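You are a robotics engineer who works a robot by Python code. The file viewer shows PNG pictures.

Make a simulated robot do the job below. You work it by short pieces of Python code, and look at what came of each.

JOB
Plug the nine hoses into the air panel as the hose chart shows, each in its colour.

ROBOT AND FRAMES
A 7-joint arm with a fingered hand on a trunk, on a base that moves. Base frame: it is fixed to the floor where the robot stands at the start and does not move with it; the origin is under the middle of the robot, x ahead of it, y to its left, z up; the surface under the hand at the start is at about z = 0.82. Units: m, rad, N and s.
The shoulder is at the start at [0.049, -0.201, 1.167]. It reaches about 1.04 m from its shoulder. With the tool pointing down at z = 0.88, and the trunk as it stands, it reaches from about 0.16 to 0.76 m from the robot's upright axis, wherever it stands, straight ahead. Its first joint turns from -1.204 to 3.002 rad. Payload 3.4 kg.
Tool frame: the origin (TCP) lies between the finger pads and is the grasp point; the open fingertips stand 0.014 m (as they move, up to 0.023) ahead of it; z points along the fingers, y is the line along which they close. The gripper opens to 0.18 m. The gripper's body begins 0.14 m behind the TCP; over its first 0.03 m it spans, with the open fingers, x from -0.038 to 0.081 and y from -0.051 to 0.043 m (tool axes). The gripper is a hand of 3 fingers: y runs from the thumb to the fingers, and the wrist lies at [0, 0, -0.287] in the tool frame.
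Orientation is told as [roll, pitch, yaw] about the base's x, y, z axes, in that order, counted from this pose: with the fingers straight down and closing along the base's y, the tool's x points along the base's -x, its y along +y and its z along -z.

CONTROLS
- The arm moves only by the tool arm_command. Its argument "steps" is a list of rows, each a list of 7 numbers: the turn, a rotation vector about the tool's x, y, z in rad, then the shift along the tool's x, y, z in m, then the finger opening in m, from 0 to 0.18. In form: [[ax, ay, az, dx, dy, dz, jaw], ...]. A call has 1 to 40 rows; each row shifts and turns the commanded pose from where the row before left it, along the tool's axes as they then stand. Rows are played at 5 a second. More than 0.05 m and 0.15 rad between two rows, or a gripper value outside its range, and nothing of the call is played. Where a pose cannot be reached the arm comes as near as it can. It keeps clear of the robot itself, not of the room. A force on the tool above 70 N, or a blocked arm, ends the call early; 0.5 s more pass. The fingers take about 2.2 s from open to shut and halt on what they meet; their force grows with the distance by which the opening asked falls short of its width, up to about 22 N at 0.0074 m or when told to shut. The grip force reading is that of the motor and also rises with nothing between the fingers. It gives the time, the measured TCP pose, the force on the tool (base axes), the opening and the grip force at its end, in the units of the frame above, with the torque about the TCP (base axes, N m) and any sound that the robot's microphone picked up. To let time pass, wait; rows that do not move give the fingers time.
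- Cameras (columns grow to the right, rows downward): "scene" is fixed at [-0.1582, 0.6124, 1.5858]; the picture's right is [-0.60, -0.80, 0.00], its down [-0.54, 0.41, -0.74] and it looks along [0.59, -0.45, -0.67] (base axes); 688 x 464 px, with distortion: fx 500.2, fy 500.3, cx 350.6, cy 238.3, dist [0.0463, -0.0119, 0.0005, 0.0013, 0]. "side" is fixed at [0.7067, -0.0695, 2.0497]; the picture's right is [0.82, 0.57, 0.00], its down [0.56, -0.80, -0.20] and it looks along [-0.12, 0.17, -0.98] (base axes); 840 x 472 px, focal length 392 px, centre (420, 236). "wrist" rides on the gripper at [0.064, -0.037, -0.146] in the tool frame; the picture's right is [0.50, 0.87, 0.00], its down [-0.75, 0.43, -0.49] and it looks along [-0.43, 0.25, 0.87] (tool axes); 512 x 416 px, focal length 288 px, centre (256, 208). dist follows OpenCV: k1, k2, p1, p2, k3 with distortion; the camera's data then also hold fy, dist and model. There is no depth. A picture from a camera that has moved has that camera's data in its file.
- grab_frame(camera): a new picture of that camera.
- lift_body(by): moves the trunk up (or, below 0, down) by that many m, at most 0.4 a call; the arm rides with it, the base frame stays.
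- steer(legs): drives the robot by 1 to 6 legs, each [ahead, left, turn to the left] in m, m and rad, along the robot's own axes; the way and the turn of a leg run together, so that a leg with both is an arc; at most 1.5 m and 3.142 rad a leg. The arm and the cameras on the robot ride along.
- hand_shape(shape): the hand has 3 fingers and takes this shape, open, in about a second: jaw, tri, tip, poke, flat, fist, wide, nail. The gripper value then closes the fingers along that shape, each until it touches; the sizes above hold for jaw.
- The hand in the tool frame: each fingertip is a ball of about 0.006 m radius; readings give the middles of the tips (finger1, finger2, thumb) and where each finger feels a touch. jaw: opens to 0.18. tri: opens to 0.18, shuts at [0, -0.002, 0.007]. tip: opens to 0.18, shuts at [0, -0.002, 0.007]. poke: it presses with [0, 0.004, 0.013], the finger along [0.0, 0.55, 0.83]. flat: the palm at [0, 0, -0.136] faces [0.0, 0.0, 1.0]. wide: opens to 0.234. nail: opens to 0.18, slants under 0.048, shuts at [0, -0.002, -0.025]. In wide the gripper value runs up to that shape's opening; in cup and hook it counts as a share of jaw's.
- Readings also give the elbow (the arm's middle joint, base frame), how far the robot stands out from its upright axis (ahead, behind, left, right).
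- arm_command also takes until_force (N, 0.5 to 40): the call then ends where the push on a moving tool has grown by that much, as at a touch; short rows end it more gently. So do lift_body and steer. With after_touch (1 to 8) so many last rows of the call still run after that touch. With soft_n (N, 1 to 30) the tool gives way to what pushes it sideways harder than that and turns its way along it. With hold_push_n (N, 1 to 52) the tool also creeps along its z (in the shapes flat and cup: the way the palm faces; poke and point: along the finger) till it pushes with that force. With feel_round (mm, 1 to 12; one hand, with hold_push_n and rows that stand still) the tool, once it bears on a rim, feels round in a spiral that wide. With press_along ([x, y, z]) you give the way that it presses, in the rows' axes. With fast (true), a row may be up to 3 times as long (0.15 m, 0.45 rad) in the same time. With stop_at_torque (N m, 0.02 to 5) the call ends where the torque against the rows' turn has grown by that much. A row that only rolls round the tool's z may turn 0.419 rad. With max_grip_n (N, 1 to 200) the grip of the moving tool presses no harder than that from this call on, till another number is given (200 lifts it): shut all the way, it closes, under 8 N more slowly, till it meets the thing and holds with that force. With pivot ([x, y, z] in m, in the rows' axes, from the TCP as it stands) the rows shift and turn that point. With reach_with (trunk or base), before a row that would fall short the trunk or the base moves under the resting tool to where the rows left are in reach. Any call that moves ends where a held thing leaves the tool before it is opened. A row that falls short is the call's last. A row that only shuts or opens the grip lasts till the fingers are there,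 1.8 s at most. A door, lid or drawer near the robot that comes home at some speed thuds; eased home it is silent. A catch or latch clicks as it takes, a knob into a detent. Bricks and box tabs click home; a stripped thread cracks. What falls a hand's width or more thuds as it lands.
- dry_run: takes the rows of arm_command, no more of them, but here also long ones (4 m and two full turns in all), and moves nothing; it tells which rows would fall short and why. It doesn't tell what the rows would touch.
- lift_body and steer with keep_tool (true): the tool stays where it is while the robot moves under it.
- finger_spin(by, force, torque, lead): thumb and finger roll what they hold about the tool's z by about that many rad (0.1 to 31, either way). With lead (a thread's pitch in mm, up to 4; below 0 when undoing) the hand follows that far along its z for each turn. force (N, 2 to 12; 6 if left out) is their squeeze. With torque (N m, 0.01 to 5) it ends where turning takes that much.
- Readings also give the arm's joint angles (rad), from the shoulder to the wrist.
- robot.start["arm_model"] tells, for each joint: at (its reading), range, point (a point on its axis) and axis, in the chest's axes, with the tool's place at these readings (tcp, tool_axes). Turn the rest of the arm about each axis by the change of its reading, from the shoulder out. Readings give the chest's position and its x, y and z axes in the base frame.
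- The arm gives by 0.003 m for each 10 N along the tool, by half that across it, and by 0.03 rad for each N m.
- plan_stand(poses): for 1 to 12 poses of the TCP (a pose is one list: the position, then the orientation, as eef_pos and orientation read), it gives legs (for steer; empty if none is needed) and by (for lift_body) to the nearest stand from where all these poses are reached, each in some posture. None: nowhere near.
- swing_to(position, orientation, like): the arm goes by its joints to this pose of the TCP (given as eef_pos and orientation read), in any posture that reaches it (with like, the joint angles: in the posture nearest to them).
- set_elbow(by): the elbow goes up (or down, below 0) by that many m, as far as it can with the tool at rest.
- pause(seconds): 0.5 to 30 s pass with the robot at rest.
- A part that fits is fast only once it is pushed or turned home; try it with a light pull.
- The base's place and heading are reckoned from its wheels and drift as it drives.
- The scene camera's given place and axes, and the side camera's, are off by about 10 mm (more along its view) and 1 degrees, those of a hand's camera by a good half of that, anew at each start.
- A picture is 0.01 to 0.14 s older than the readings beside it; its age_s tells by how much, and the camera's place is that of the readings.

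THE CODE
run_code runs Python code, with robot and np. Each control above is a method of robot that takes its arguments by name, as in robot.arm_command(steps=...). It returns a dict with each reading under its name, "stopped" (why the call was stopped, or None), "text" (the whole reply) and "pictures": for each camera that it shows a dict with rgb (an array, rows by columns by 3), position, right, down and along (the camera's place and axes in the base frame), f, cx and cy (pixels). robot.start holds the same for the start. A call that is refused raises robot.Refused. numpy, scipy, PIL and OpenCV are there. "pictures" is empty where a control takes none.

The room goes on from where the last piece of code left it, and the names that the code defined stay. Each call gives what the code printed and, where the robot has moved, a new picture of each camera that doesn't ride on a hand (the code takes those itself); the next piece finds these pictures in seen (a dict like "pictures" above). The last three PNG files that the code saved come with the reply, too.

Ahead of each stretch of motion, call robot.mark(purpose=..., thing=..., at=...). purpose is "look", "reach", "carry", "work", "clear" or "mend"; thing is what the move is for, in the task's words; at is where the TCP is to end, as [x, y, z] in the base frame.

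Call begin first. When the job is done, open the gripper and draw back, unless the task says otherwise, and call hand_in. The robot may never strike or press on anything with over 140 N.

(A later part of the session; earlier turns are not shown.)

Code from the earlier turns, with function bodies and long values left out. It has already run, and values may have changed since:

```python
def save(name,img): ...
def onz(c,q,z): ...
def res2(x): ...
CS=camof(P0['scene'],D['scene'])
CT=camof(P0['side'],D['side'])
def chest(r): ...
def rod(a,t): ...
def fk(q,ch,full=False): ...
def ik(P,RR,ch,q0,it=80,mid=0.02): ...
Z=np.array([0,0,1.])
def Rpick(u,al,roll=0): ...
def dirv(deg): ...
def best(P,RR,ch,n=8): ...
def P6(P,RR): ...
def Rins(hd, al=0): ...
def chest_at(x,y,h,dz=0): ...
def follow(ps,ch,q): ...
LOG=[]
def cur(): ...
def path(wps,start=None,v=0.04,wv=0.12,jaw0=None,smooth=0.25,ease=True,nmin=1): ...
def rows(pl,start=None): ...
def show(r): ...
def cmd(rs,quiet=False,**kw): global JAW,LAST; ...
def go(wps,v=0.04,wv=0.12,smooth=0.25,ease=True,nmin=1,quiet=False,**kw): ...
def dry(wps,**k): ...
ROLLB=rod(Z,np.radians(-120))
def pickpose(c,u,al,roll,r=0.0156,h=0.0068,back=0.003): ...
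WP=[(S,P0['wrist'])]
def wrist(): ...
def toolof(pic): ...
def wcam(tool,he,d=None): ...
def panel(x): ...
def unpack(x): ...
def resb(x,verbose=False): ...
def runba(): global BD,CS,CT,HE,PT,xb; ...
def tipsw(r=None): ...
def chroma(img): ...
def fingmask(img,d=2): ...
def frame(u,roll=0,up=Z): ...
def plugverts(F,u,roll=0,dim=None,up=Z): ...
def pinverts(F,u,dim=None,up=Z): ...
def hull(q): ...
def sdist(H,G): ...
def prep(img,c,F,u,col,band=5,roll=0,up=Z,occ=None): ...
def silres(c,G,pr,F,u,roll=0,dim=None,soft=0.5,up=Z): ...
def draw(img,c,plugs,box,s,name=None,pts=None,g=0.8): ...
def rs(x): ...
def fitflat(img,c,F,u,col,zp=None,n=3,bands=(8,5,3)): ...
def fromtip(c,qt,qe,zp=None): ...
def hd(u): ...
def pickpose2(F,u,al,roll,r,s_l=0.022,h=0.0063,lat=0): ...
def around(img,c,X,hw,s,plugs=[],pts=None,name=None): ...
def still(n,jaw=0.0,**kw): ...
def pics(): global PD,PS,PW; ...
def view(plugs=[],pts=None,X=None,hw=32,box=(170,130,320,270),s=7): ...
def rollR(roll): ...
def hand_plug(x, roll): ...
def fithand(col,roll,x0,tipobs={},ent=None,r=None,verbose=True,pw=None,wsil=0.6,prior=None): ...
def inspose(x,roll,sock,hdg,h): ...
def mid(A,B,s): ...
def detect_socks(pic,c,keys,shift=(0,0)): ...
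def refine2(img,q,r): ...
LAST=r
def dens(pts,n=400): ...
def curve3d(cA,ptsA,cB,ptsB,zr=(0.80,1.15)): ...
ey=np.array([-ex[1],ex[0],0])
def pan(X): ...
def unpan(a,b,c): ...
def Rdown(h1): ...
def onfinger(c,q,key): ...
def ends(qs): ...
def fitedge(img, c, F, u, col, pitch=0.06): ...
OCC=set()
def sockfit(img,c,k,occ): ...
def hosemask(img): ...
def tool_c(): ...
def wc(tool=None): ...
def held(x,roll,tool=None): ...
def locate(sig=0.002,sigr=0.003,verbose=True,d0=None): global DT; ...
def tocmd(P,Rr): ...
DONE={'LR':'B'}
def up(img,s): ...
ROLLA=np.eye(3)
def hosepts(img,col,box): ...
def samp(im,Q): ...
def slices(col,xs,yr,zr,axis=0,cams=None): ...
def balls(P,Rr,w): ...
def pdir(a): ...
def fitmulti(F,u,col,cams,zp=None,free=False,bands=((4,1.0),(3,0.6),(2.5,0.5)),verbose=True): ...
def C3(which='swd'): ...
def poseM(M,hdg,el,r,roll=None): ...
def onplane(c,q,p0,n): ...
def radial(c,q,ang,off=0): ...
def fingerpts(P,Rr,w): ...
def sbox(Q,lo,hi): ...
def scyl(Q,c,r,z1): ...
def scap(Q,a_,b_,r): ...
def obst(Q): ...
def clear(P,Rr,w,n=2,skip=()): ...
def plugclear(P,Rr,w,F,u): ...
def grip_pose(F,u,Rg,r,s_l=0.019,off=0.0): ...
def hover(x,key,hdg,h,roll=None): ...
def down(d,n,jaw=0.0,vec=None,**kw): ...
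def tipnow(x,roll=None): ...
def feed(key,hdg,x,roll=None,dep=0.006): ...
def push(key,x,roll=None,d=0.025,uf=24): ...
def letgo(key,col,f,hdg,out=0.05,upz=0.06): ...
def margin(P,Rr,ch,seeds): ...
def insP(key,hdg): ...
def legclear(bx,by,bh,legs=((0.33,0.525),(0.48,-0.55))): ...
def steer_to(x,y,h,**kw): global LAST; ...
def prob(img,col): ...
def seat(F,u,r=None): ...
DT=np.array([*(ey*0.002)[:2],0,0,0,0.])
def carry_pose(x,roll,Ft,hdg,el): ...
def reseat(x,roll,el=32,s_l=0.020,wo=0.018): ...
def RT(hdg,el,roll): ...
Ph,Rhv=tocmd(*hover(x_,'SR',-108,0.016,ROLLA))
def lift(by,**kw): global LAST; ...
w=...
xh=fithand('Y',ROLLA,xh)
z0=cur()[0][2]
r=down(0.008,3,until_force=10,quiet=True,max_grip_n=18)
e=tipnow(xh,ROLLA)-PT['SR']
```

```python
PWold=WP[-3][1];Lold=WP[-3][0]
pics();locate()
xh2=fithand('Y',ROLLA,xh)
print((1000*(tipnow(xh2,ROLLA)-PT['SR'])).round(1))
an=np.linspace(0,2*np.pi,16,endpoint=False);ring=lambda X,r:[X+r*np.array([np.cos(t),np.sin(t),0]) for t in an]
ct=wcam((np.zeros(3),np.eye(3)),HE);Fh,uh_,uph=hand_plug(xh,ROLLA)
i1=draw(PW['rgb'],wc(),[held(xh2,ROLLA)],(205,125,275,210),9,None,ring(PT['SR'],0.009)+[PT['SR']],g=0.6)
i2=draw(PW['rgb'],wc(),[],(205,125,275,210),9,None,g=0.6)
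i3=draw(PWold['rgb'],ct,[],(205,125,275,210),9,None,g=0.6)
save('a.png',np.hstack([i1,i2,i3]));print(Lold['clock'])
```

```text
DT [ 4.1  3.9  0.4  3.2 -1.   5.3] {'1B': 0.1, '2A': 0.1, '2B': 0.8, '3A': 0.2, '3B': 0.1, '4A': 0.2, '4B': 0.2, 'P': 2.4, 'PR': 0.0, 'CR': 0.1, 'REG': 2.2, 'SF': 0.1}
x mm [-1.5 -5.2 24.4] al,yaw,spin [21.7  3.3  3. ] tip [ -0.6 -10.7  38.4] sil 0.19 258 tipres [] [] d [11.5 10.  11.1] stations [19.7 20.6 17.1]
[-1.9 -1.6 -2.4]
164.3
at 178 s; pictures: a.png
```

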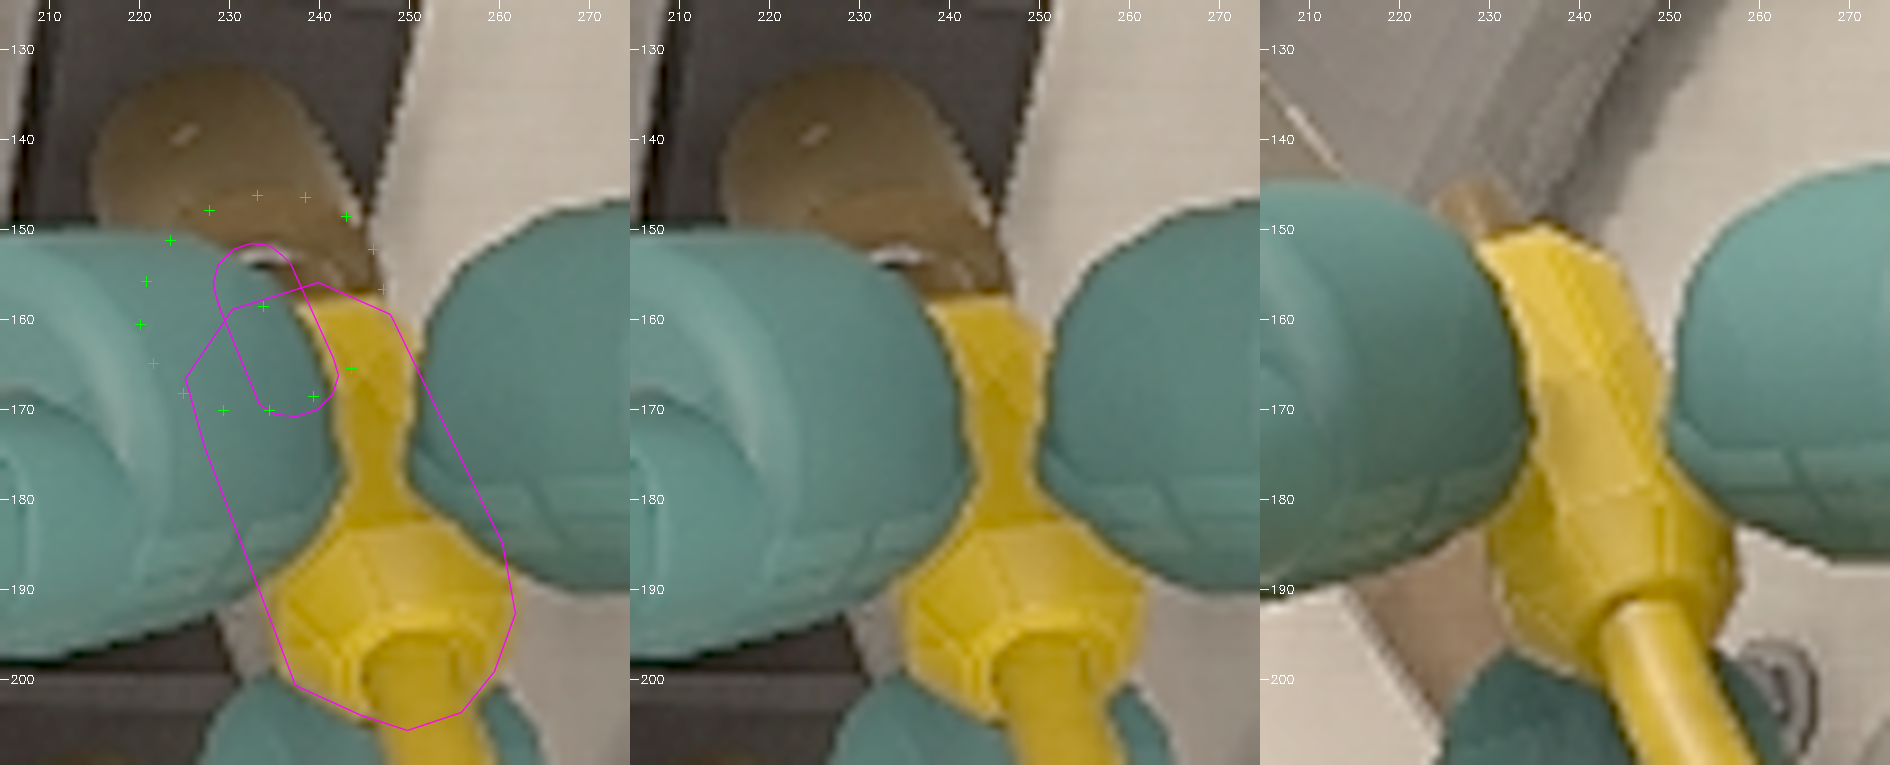

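```python
def pxshift(q_from,q_to,z=0.8845): return onz(wc(),q_to,z)-onz(wc(),q_from,z)
dv=pxshift((236.2,158.3),(233.7,158.5));print(dv*1000)
a0,A0=cur()
def rel(vs,jaw=0.0,**kw):
    a,A=cur();return cmd([[0,0,0,*map(float,A.T@np.array(v)),jaw] for v in vs],**kw)
r=rel([Z*0.003+dv*0.6,dv*0.4-Z*0.001,-Z*0.003,-Z*0.003,-Z*0.003],until_force=9,quiet=True)
print((1000*(cur()[0]-a0)).round(1),r['contact_force'],r['stopped'],r['fingertips'])
```

```text
[ 0.5258 -1.5832  0.    ]
[ 0.9 -1.7 -6.3] [0.8, -0.4, 2.6] None [[0.0087, 0.0043, 0.0063], [-0.0108, 0.0064, 0.0078], [-0.0003, -0.009, 0.0044]]
at 180 s; pictures: scene, side
```

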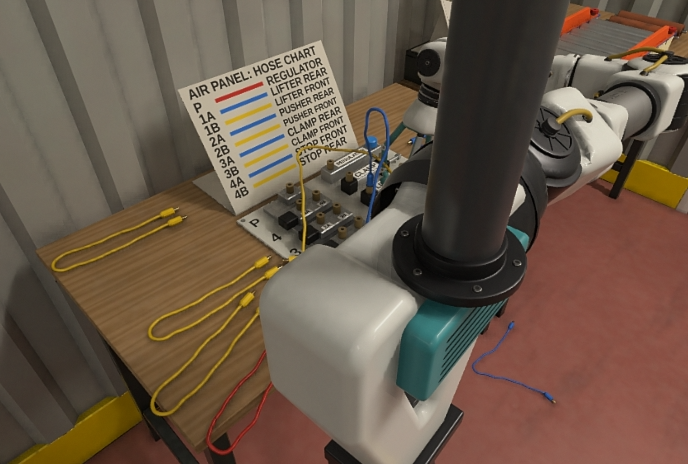

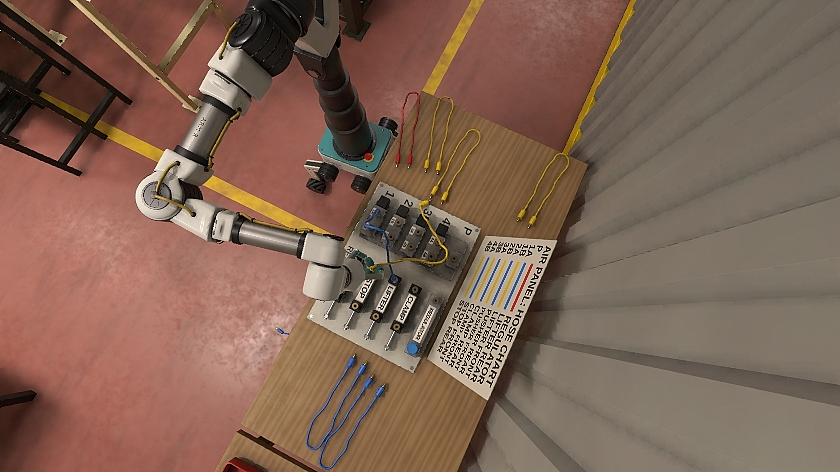

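```python
vec=-Z+pdir(72)*0.05
r=down(0.023,7,vec=vec,until_force=25,max_grip_n=20,quiet=True)
print((1000*(cur()[0]-a0)).round(1),r['contact_force'],r['stopped'],r['fingertips'],[l for l in r['text'].split('\n') if 'heard' in l])
```

```text
[  2.   -1.1 -15.2] [-3.3, 0.4, 5.3] stopped in row 7: the force on the tool changed by as much as was asked; the commanded pose now lies on the row's line, as far along as the tool got [[0.0087, 0.0043, 0.0063], [-0.0109, 0.0075, 0.006], [0.0002, -0.0059, 0.0026]] ['heard: snap']
at 182 s; pictures: scene, side
```

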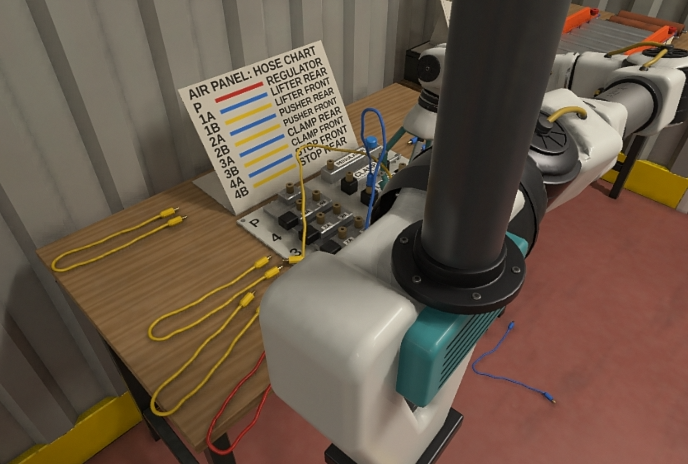

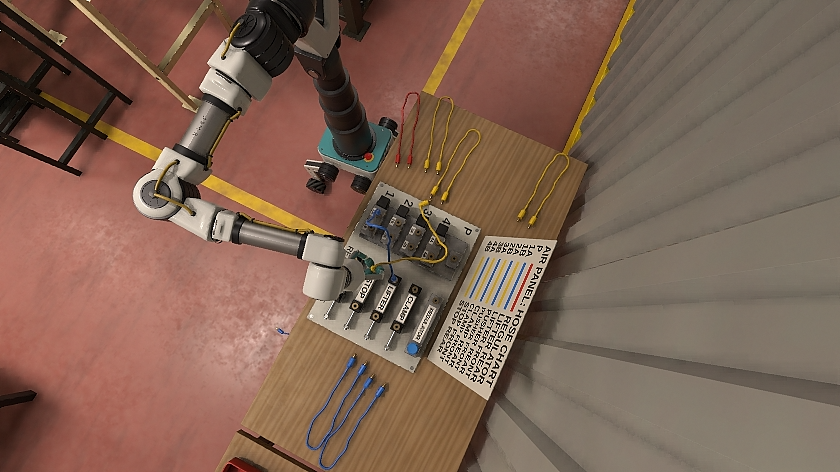

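```python
OCC.add('SR');DONE['SR']='Y'
a0,A0=cur()
robot.mark(purpose='clear',thing='plug in STOP REAR',at=[float(v) for v in a0+Z*0.12+pdir(-108)*0.04])
rel([Z*0.003],jaw=0.032,quiet=True);still(1,0.032,quiet=True)
a0,A0=cur()
go([(a0+Z*0.02+pdir(-108)*0.006,A0,0.034),(a0+Z*0.06+pdir(-108)*0.035,A0,0.034),(a0+Z*0.13+pdir(-108)*0.045,RT(-108,92,ROLLA),0.034)],v=0.03)
pics()
save('a.png',np.hstack([draw(PS['rgb'],CS,[],(250,90,420,300),4),draw(PD['rgb'],CT,[],(340,150,480,290),6)]))
save('b.png',up(PW['rgb'],1.5))
```

```text
t 185.3 p [0.5008, -0.076, 1.0347] o [0.034, 0.003, -0.169] F [-0.3, -0.1, -0.3] T [0.01, -0.01, -0.01] w 0.033 g 0.0 stop None
  q [1.943, 1.742, -1.766, 1.995, 1.602, -1.717, -0.916] tips [[0.0197, 0.0108, 0.0069], [-0.0202, 0.0111, 0.008], [-0.0003, -0.023, 0.0074]]
  > joints allow a turn about the tool's z of: [3.84, -1.92]
  rows 7 err mm [-2.1  0.5 -1.3] rot [-0.     0.003 -0.001]
at 185 s; pictures: scene, side, a.png, b.png
```

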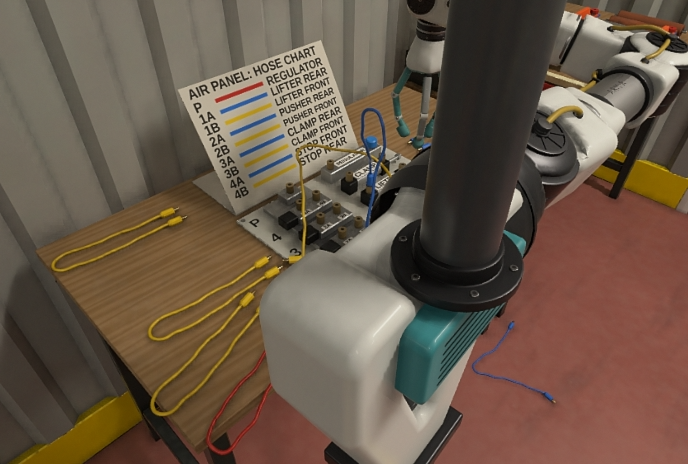

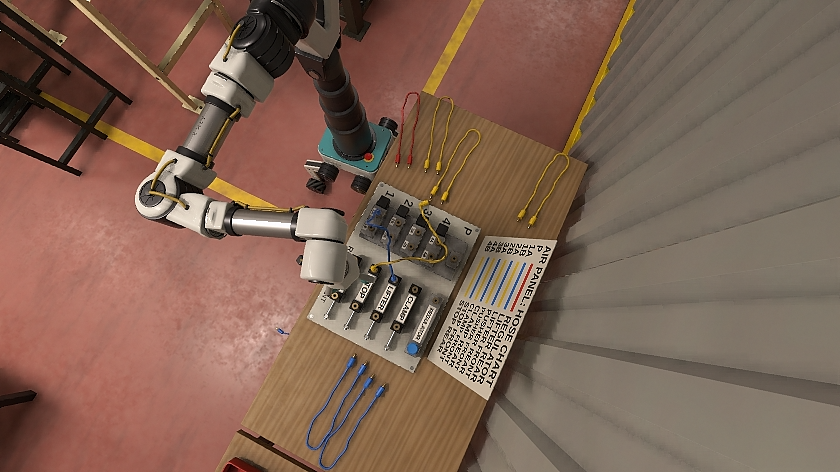

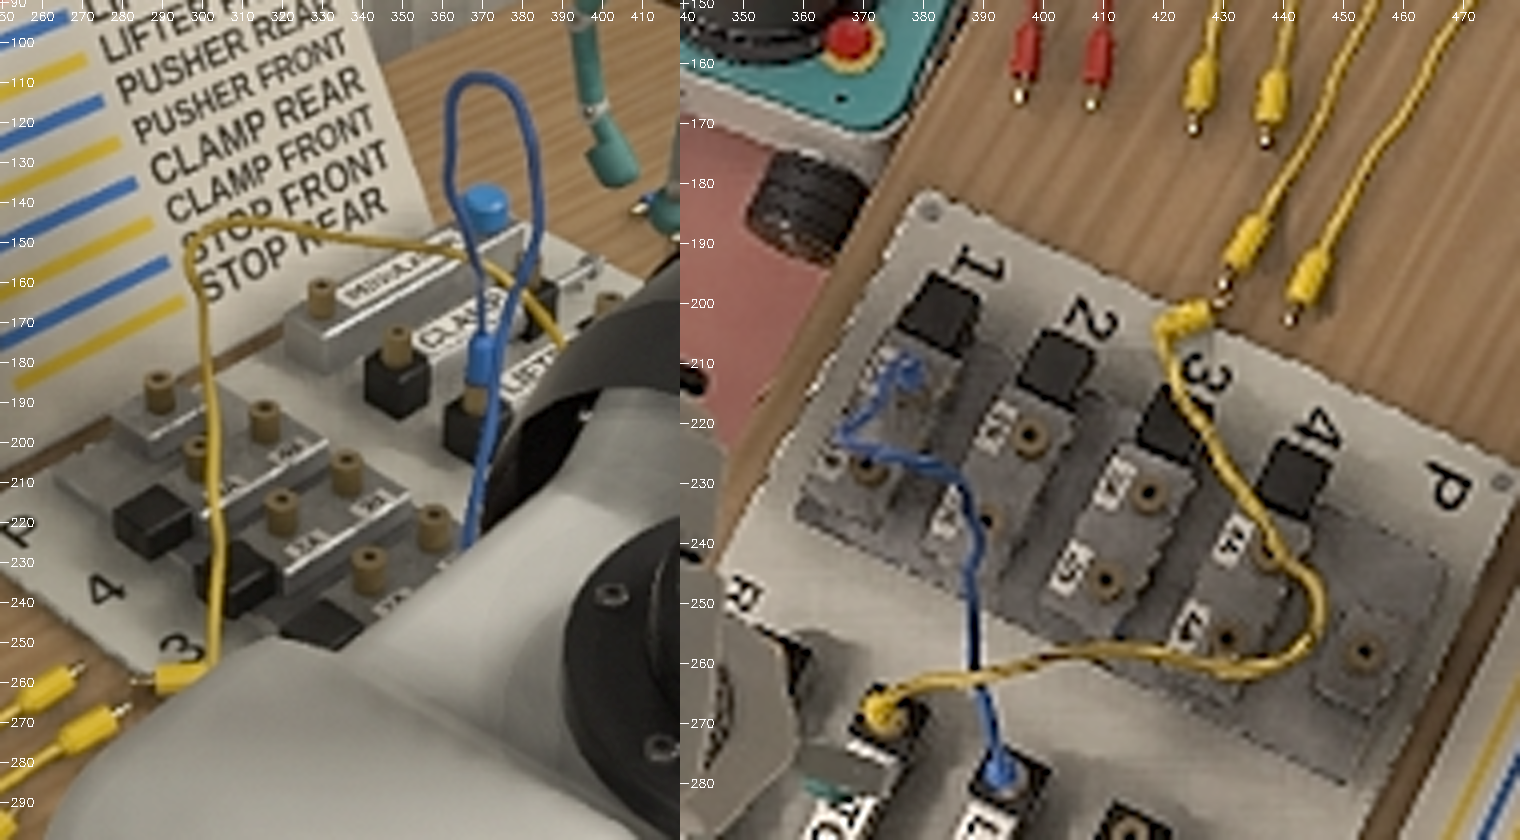

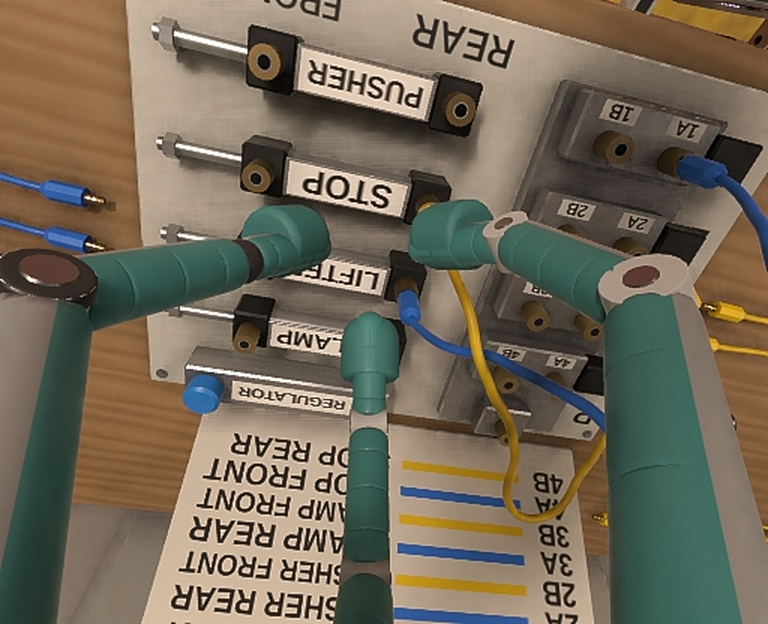

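```python
save('a.png',np.hstack([draw(PS['rgb'],CS,[],(270,230,325,285),13),draw(PD['rgb'],CT,[],(405,182,445,222),18)[:715]]))
T_,e1=ends([(CS,(283.3,259.3)),(CT,(430.3,199.2))]);R_,e2=ends([(CS,(302,257.5)),(CT,(419.8,203.5))])
print(pan(T_).round(4),e1,pan(R_).round(4),e2,np.linalg.norm(T_-R_))
u=(T_-R_)/np.linalg.norm(T_-R_);F=T_-u*0.0135
F,u=fitmulti(F,u,'Y',C3('sd'),free=True)
ps=[(302.5,255),(303.5,245),(304,230),(303.5,215),(302.5,195),(301,175),(298.5,160),(297,152),(303,146),(312,144.5),(330,148),(350,151),(368,154),(380,163),(389,174)]
pd=[(419.8,203.5),(420.5,210),(425,218),(431,229),(438,240),(445,247),(446,253),(442,259),(432,261),(420,258.5),(406,258),(392,261.5),(380,263),(374,265)]
C=curve3d(CS,ps,CT,pd);print(np.c_[pan(C[:,:3]),C[:,3]].round(3))
ps=[(370,172),(370,160),(365,145),(361.5,130),(362,115),(368,109),(376,111),(382,122),(384,140),(381,158),(375,172),(372,195),(368,220)]
pd=[(392.5,277),(389,265),(388,250),(389,238),(385,229),(376,226),(366,223),(372,214),(376,210)]
C2=curve3d(CS,ps,CT,pd,(0.88,1.2));print(np.c_[pan(C2[:,:3]),C2[:,3]].round(3))
```

```text
[0.1211 0.1222 0.8407] [np.float64(9.443619498453335e-05), np.float64(9.443619498457206e-05)] [0.0966 0.0928 0.8429] [np.float64(0.001358919499535717), np.float64(0.001358919499535751)] 0.03832839376310547
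F [0.1152 0.1158 0.8335] hdg(panel) 63.7 pitch -21.3 rms [('s', 129, 0.31), ('d', 81, 0.28)]
[[ 0.104  0.083  0.838  0.036]
 [ 0.116  0.069  0.851  0.033]
 [ 0.111  0.069  0.897  0.006]
 [ 0.144  0.04   0.901  0.046]
 [ 0.176  0.014  0.923  0.025]
 [ 0.204 -0.009  0.951  0.029]
 [ 0.242 -0.036  0.959  0.069]
 [ 0.234 -0.026  0.988  0.362]
 [ 0.241 -0.05   0.99   0.063]
 [ 0.231 -0.068  0.991  0.069]
 [ 0.19  -0.085  0.992  0.148]
 [ 0.148 -0.105  0.995  0.044]
 [ 0.117 -0.129  0.99   0.151]
 [ 0.093 -0.142  0.972  0.193]
 [ 0.074 -0.154  0.947  0.161]]
[[ 0.049 -0.06   1.01   0.06 ]
 [ 0.111 -0.129  0.978  0.052]
 [ 0.098 -0.097  1.035  0.06 ]
 [ 0.097 -0.084  1.075  0.415]
 [ 0.102 -0.089  1.104  0.231]
 [ 0.115 -0.12   1.101  0.052]
 [ 0.045 -0.064  1.144  0.128]
 [ 0.038 -0.075  1.12   0.049]
 [ 0.03  -0.074  1.086  0.098]
 [ 0.023 -0.061  1.055  0.036]
 [ 0.02  -0.042  1.033  0.093]
 [ 0.011 -0.027  0.99   0.07 ]
 [ 0.003 -0.009  0.942  0.052]]
at 185 s; pictures: a.png
```

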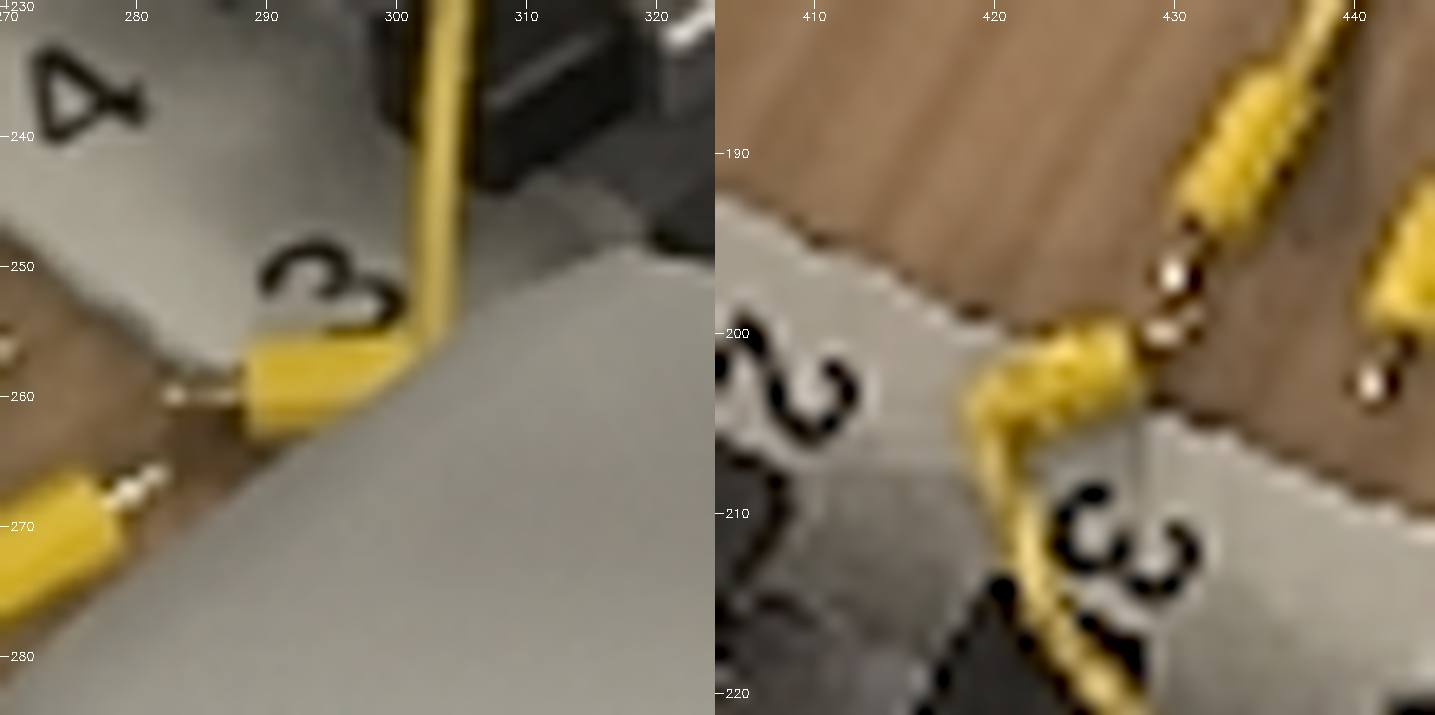

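```python
root=unpan(0.097,0.091,0.8385);hv=unpan(0.24,-0.036,0.965)-root;hv/=np.linalg.norm(hv)
Rc=RT(138,63,ROLLB)
Pc=root+hv*0.02-Rc[:,2]*0.007
robot.mark(purpose='reach',thing='second end of the yellow hose for 4B',at=[float(x) for x in Pc])
w=[(unpan(0.19,-0.19,1.08),RT(135,88,ROLLB),0.034),(unpan(0.2,0.0,1.07),RT(138,78,ROLLB),0.03),(unpan(0.125,0.085,0.96),RT(138,66,ROLLB),0.026),(tocmd(Pc+Z*0.028,Rc)[0],Rc,0.024)]
print(clear(Pc,Rc,0.02,3))
r=dry(w,v=0.035)
assert 'every row' in r['text']
go(w,v=0.035)
pics();locate()
view([],pts=[root+hv*s for s in (0,0.02,0.04,0.06,0.1)],X=root,hw=35,box=(100,60,400,360),s=3)
```

```text
[(1.8, 'valve2', 'th', 9), (7.4, '3A', 'th', 13), (10.9, 'plate', 'f2', 0)]
19 every row is in reach
fingertips at the last pose, as now bent (base frame): [[0.501, 0.227, 0.888], [0.538, 0.227, 0.871], [0.516, 0.194, 0.872]]
t 189.7 p [0.5207, 0.2144, 0.8823] o [0.246, 0.404, -0.014] F [0.4, 0.4, 0.1] T [0.0, 0.01, 0.0] w 0.0248 g 0.1 stop None
  q [1.62, 1.117, -1.92, 1.791, 1.99, -1.328, -0.737] tips [[0.0157, 0.009, 0.0065], [-0.0164, 0.0086, 0.0075], [0.0008, -0.0195, 0.0072]]
  > joints allow a turn about the tool's z of: [3.84, -2.269]
  rows 19 err mm [ 1.6 -0.5 -1. ] rot [-0.003 -0.    -0.001]
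DT [ 0.9  3.4  0.1 -0.   0.   5. ] {'2A': 0.0}
at 190 s; pictures: scene, side, a.png, b.png
```

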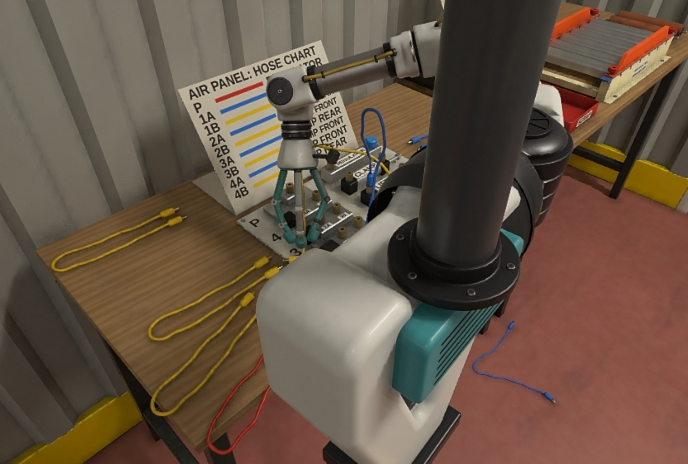

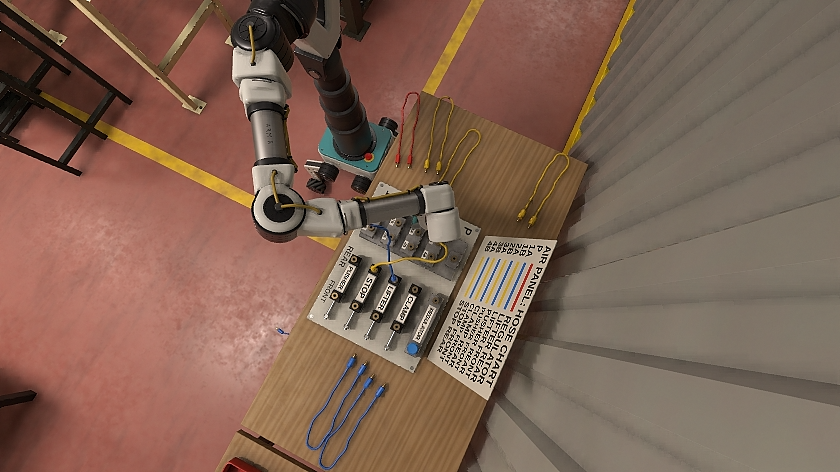

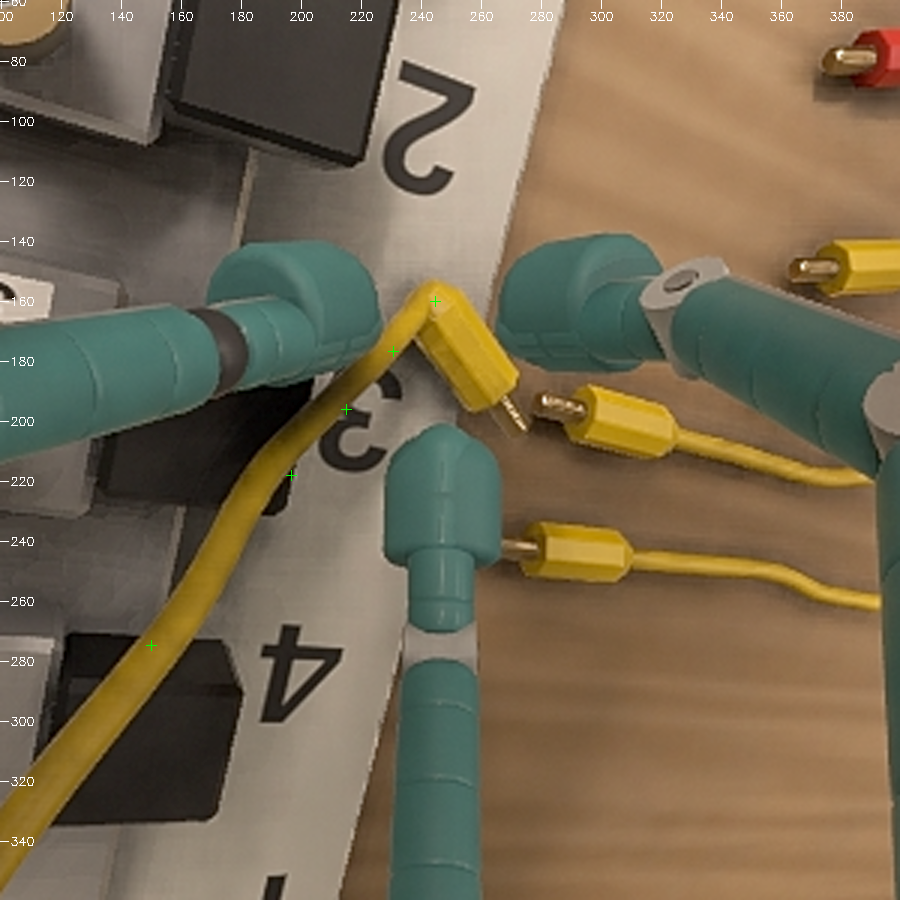

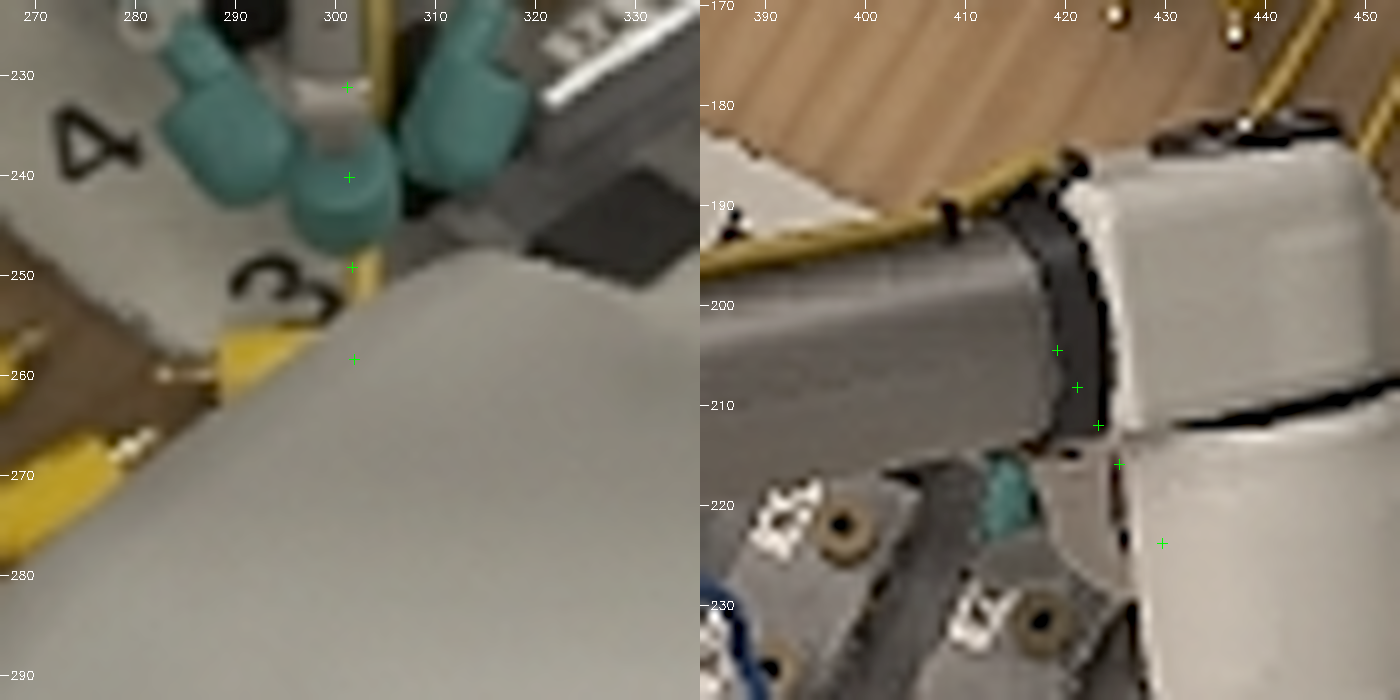

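```python
C=curve3d(wc(),[(245,157.5),(237,166.5),(228,177),(214,192.5),(196,209),(180,232)],CS,[(302.3,260),(302.8,250),(303.5,245),(304,230),(303.5,215)],(0.82,0.92));print(np.c_[pan(C[:,:3]),C[:,3]].round(4))
F,u=fitmulti(unpan(0.118,0.111,0.8363),pdir(45),'Y',C3('ws'),free=True)
print('root by plug',pan(F-u*0.031).round(4))
view([(F,u)],pts=list(C[:,:3]),X=root,hw=25,box=(190,130,310,240),s=7)
```

```text
[[0.0953 0.0918 0.836  0.0288]
 [0.1023 0.084  0.8455 0.0092]
 [0.1091 0.0745 0.8595 0.037 ]
 [0.1185 0.0648 0.87   0.0377]
 [0.1282 0.0549 0.8765 0.0182]
 [0.138  0.0462 0.8895 0.0142]]
F [0.1136 0.1099 0.8423] hdg(panel) 55.8 pitch -0.2 rms [('s', 130, 0.5), ('w', 796, 0.27)]
root by plug [0.0962 0.0842 0.8424]
at 190 s; pictures: a.png, b.png
```

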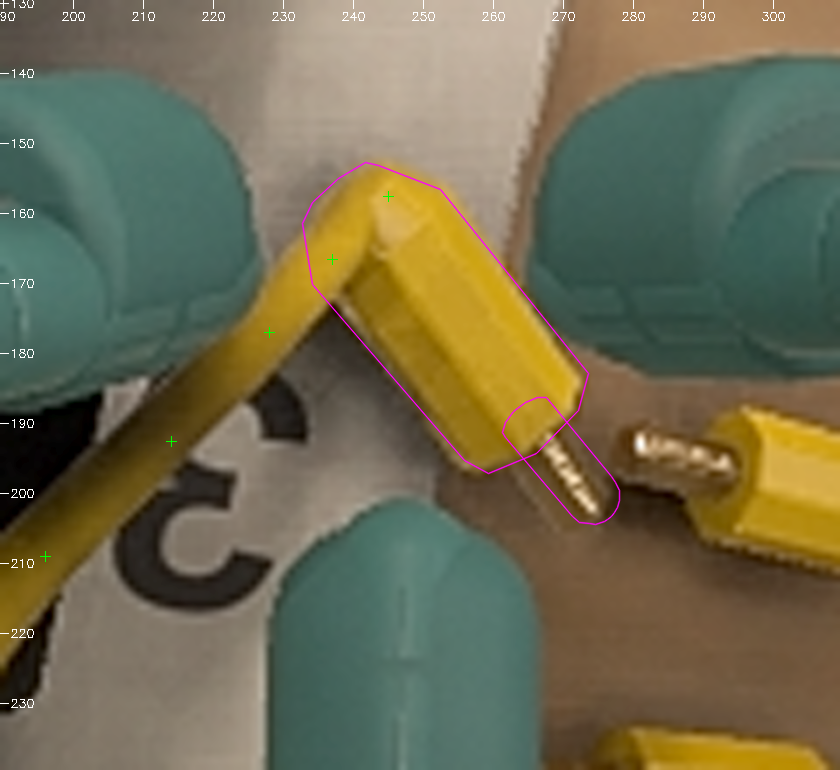

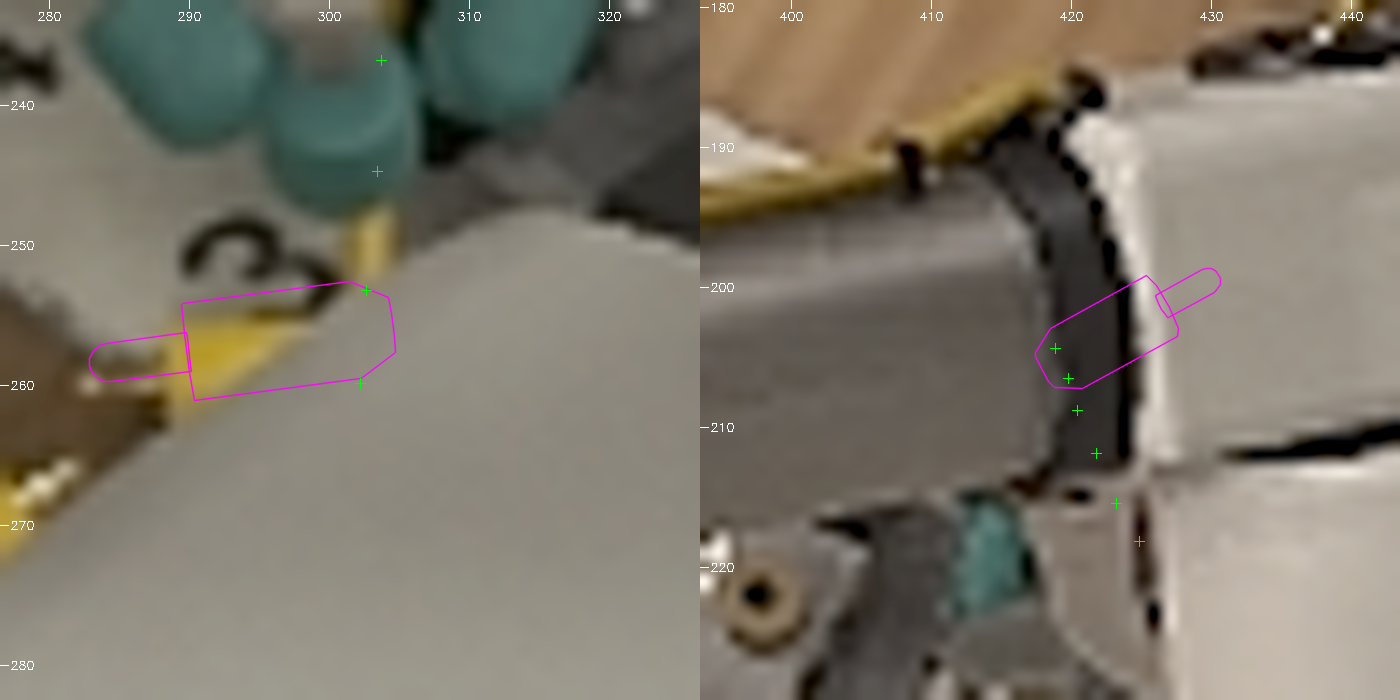

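```python
root=C[0,:3].copy();hv=C[2,:3]-root;hv/=np.linalg.norm(hv)
Rc=RT(131,69,ROLLB)
Pc=root+hv*0.0165-Rc[:,2]*0.007
print(clear(Pc,Rc,0.018,3),np.degrees(np.arccos(-hv@Rc[:,2])))
Pc_,Rc_=tocmd(Pc,Rc)
go([(Pc_+Z*0.012+pdir(131)*0.003,Rc_,0.022),(Pc_,Rc_,0.017)],v=0.012,max_grip_n=8)
pics();view([],pts=list(C[:,:3]),X=root,hw=25,box=(190,120,310,240),s=6)
print(pan(tipsw()+DT[:3]).round(4))
```

```text
[(3.6, 'valve1', 'th', 8), (10.3, 'plate', 'f2', 0), (13.9, 'valve2', 'f2', 9)] 22.355728788791343
t 191.2 p [0.5141, 0.2173, 0.8574] o [0.192, 0.315, -0.162] F [-0.5, 0.6, -0.4] T [0.01, 0.03, -0.05] w 0.0165 g 0.1 stop None
  q [1.595, 1.168, -1.957, 1.922, 1.826, -1.19, -0.52] tips [[0.0119, 0.0076, 0.007], [-0.013, 0.0074, 0.0067], [0.0001, -0.0144, 0.0071]]
  > joints allow a turn about the tool's z of: [3.665, -2.443]
  rows 5 err mm [ 0.  -0.2  2.9] rot [ 0.002 -0.001 -0.003]
[[0.0943 0.0932 0.856 ]
 [0.1168 0.0857 0.8485]
 [0.0971 0.0696 0.8483]]
at 191 s; pictures: scene, side, a.png, b.png
```

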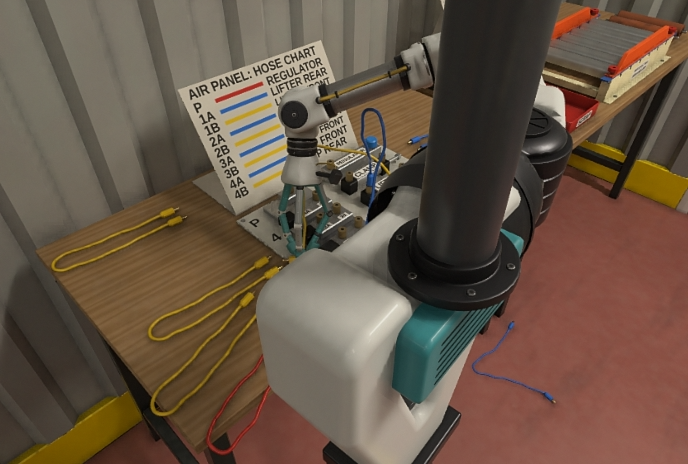

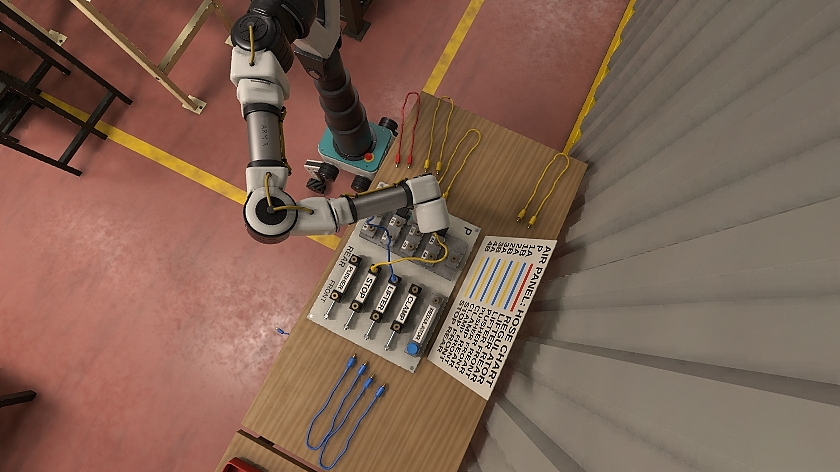

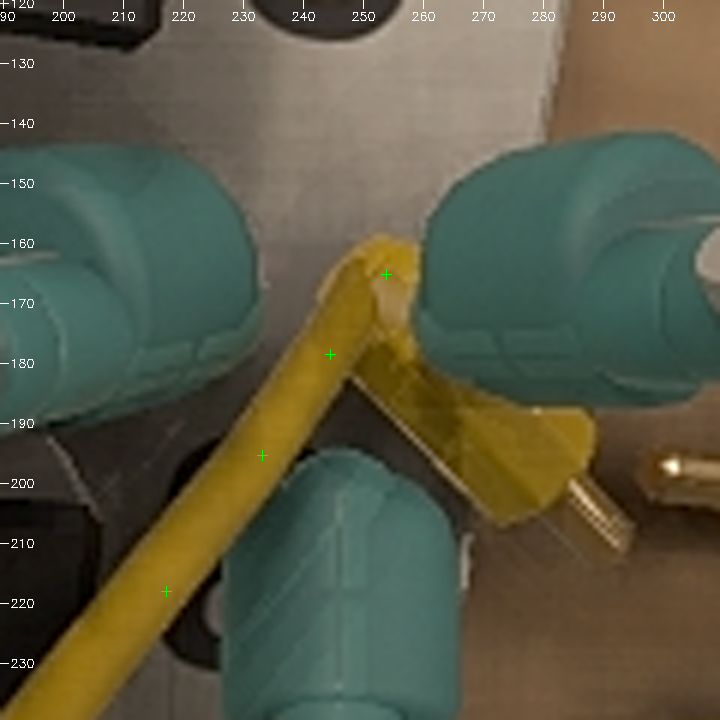

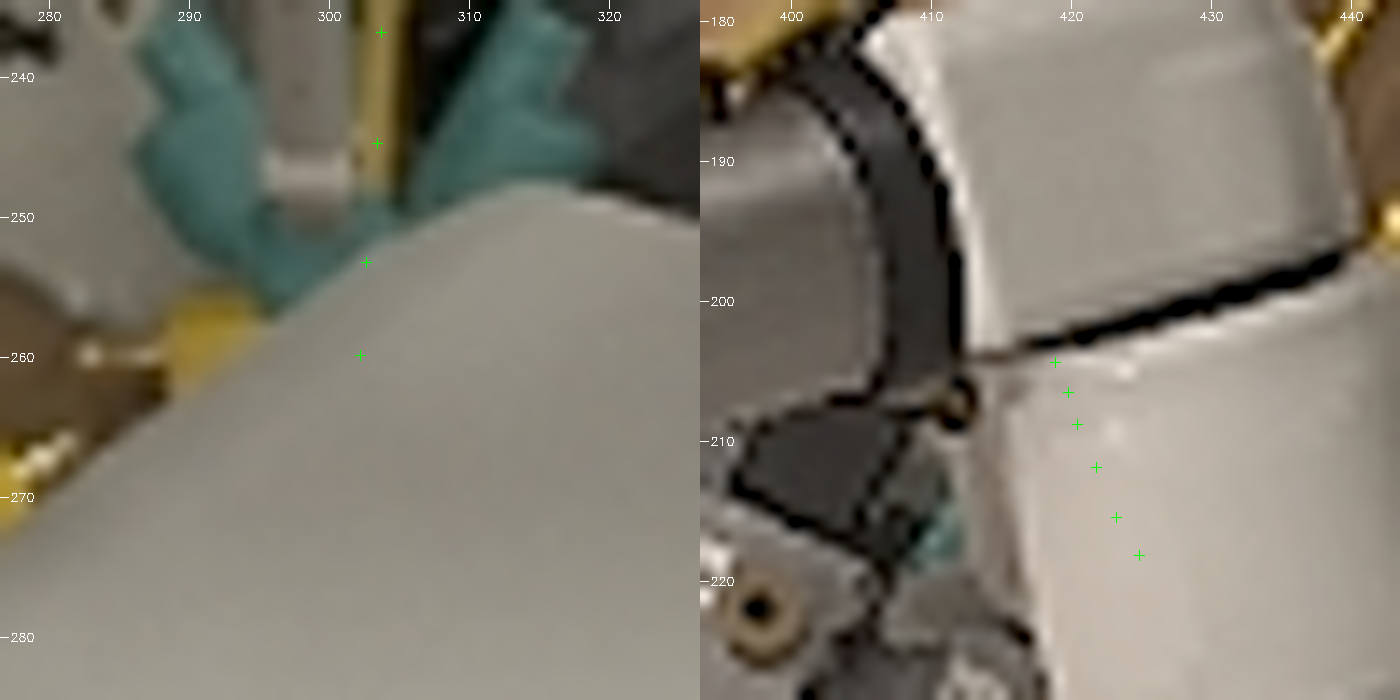

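```python
r=still(3,0.0,max_grip_n=8)
if r['grasp_force']<5: r=still(2,0.0)
a0,A0=cur()
robot.mark(purpose='carry',thing='yellow hose plug to socket 4B',at=[float(x) for x in PT['4B']+Z*0.06])
go([(a0+Z*0.04+pdir(110)*0.004,A0,0),(a0+Z*0.105+pdir(-40)*0.01,RT(131,82,ROLLB),0)],v=0.022)
pics();view([],X=cur()[0]-Z*0.02,hw=30,box=(180,100,330,250),s=5)
```

```text
t 192.7 p [0.5156, 0.2181, 0.8568] o [0.192, 0.316, -0.16] F [-1.7, 0.1, 1.6] T [0.0, 0.03, -0.03] w 0.0004 g 7.6 stop None
  q [1.597, 1.168, -1.955, 1.92, 1.827, -1.192, -0.52] tips [[0.0047, 0.004, 0.0087], [-0.0071, 0.0055, 0.0088], [-0.0003, -0.0078, 0.0074]]
  > mean force: [-0.23, 0.13, 0.61]
  > joints allow a turn about the tool's z of: [3.665, -2.443]
t 195.0 p [0.5226, 0.2129, 0.961] o [0.073, 0.119, -0.179] F [0.3, 0.0, -1.0] T [0.01, -0.02, -0.02] w 0.0004 g 8.1 stop None
  q [1.785, 1.243, -1.894, 2.164, 1.679, -1.389, -0.274] tips [[0.0048, 0.0041, 0.0076], [-0.0054, 0.0047, 0.0088], [-0.0003, -0.0078, 0.0074]]
  > joints allow a turn about the tool's z of: [3.316, -2.618]
  rows 7 err mm [-1.5  0.  -0.8] rot [ 0.002 -0.002  0.001]
at 196 s; pictures: scene, side, a.png, b.png
```

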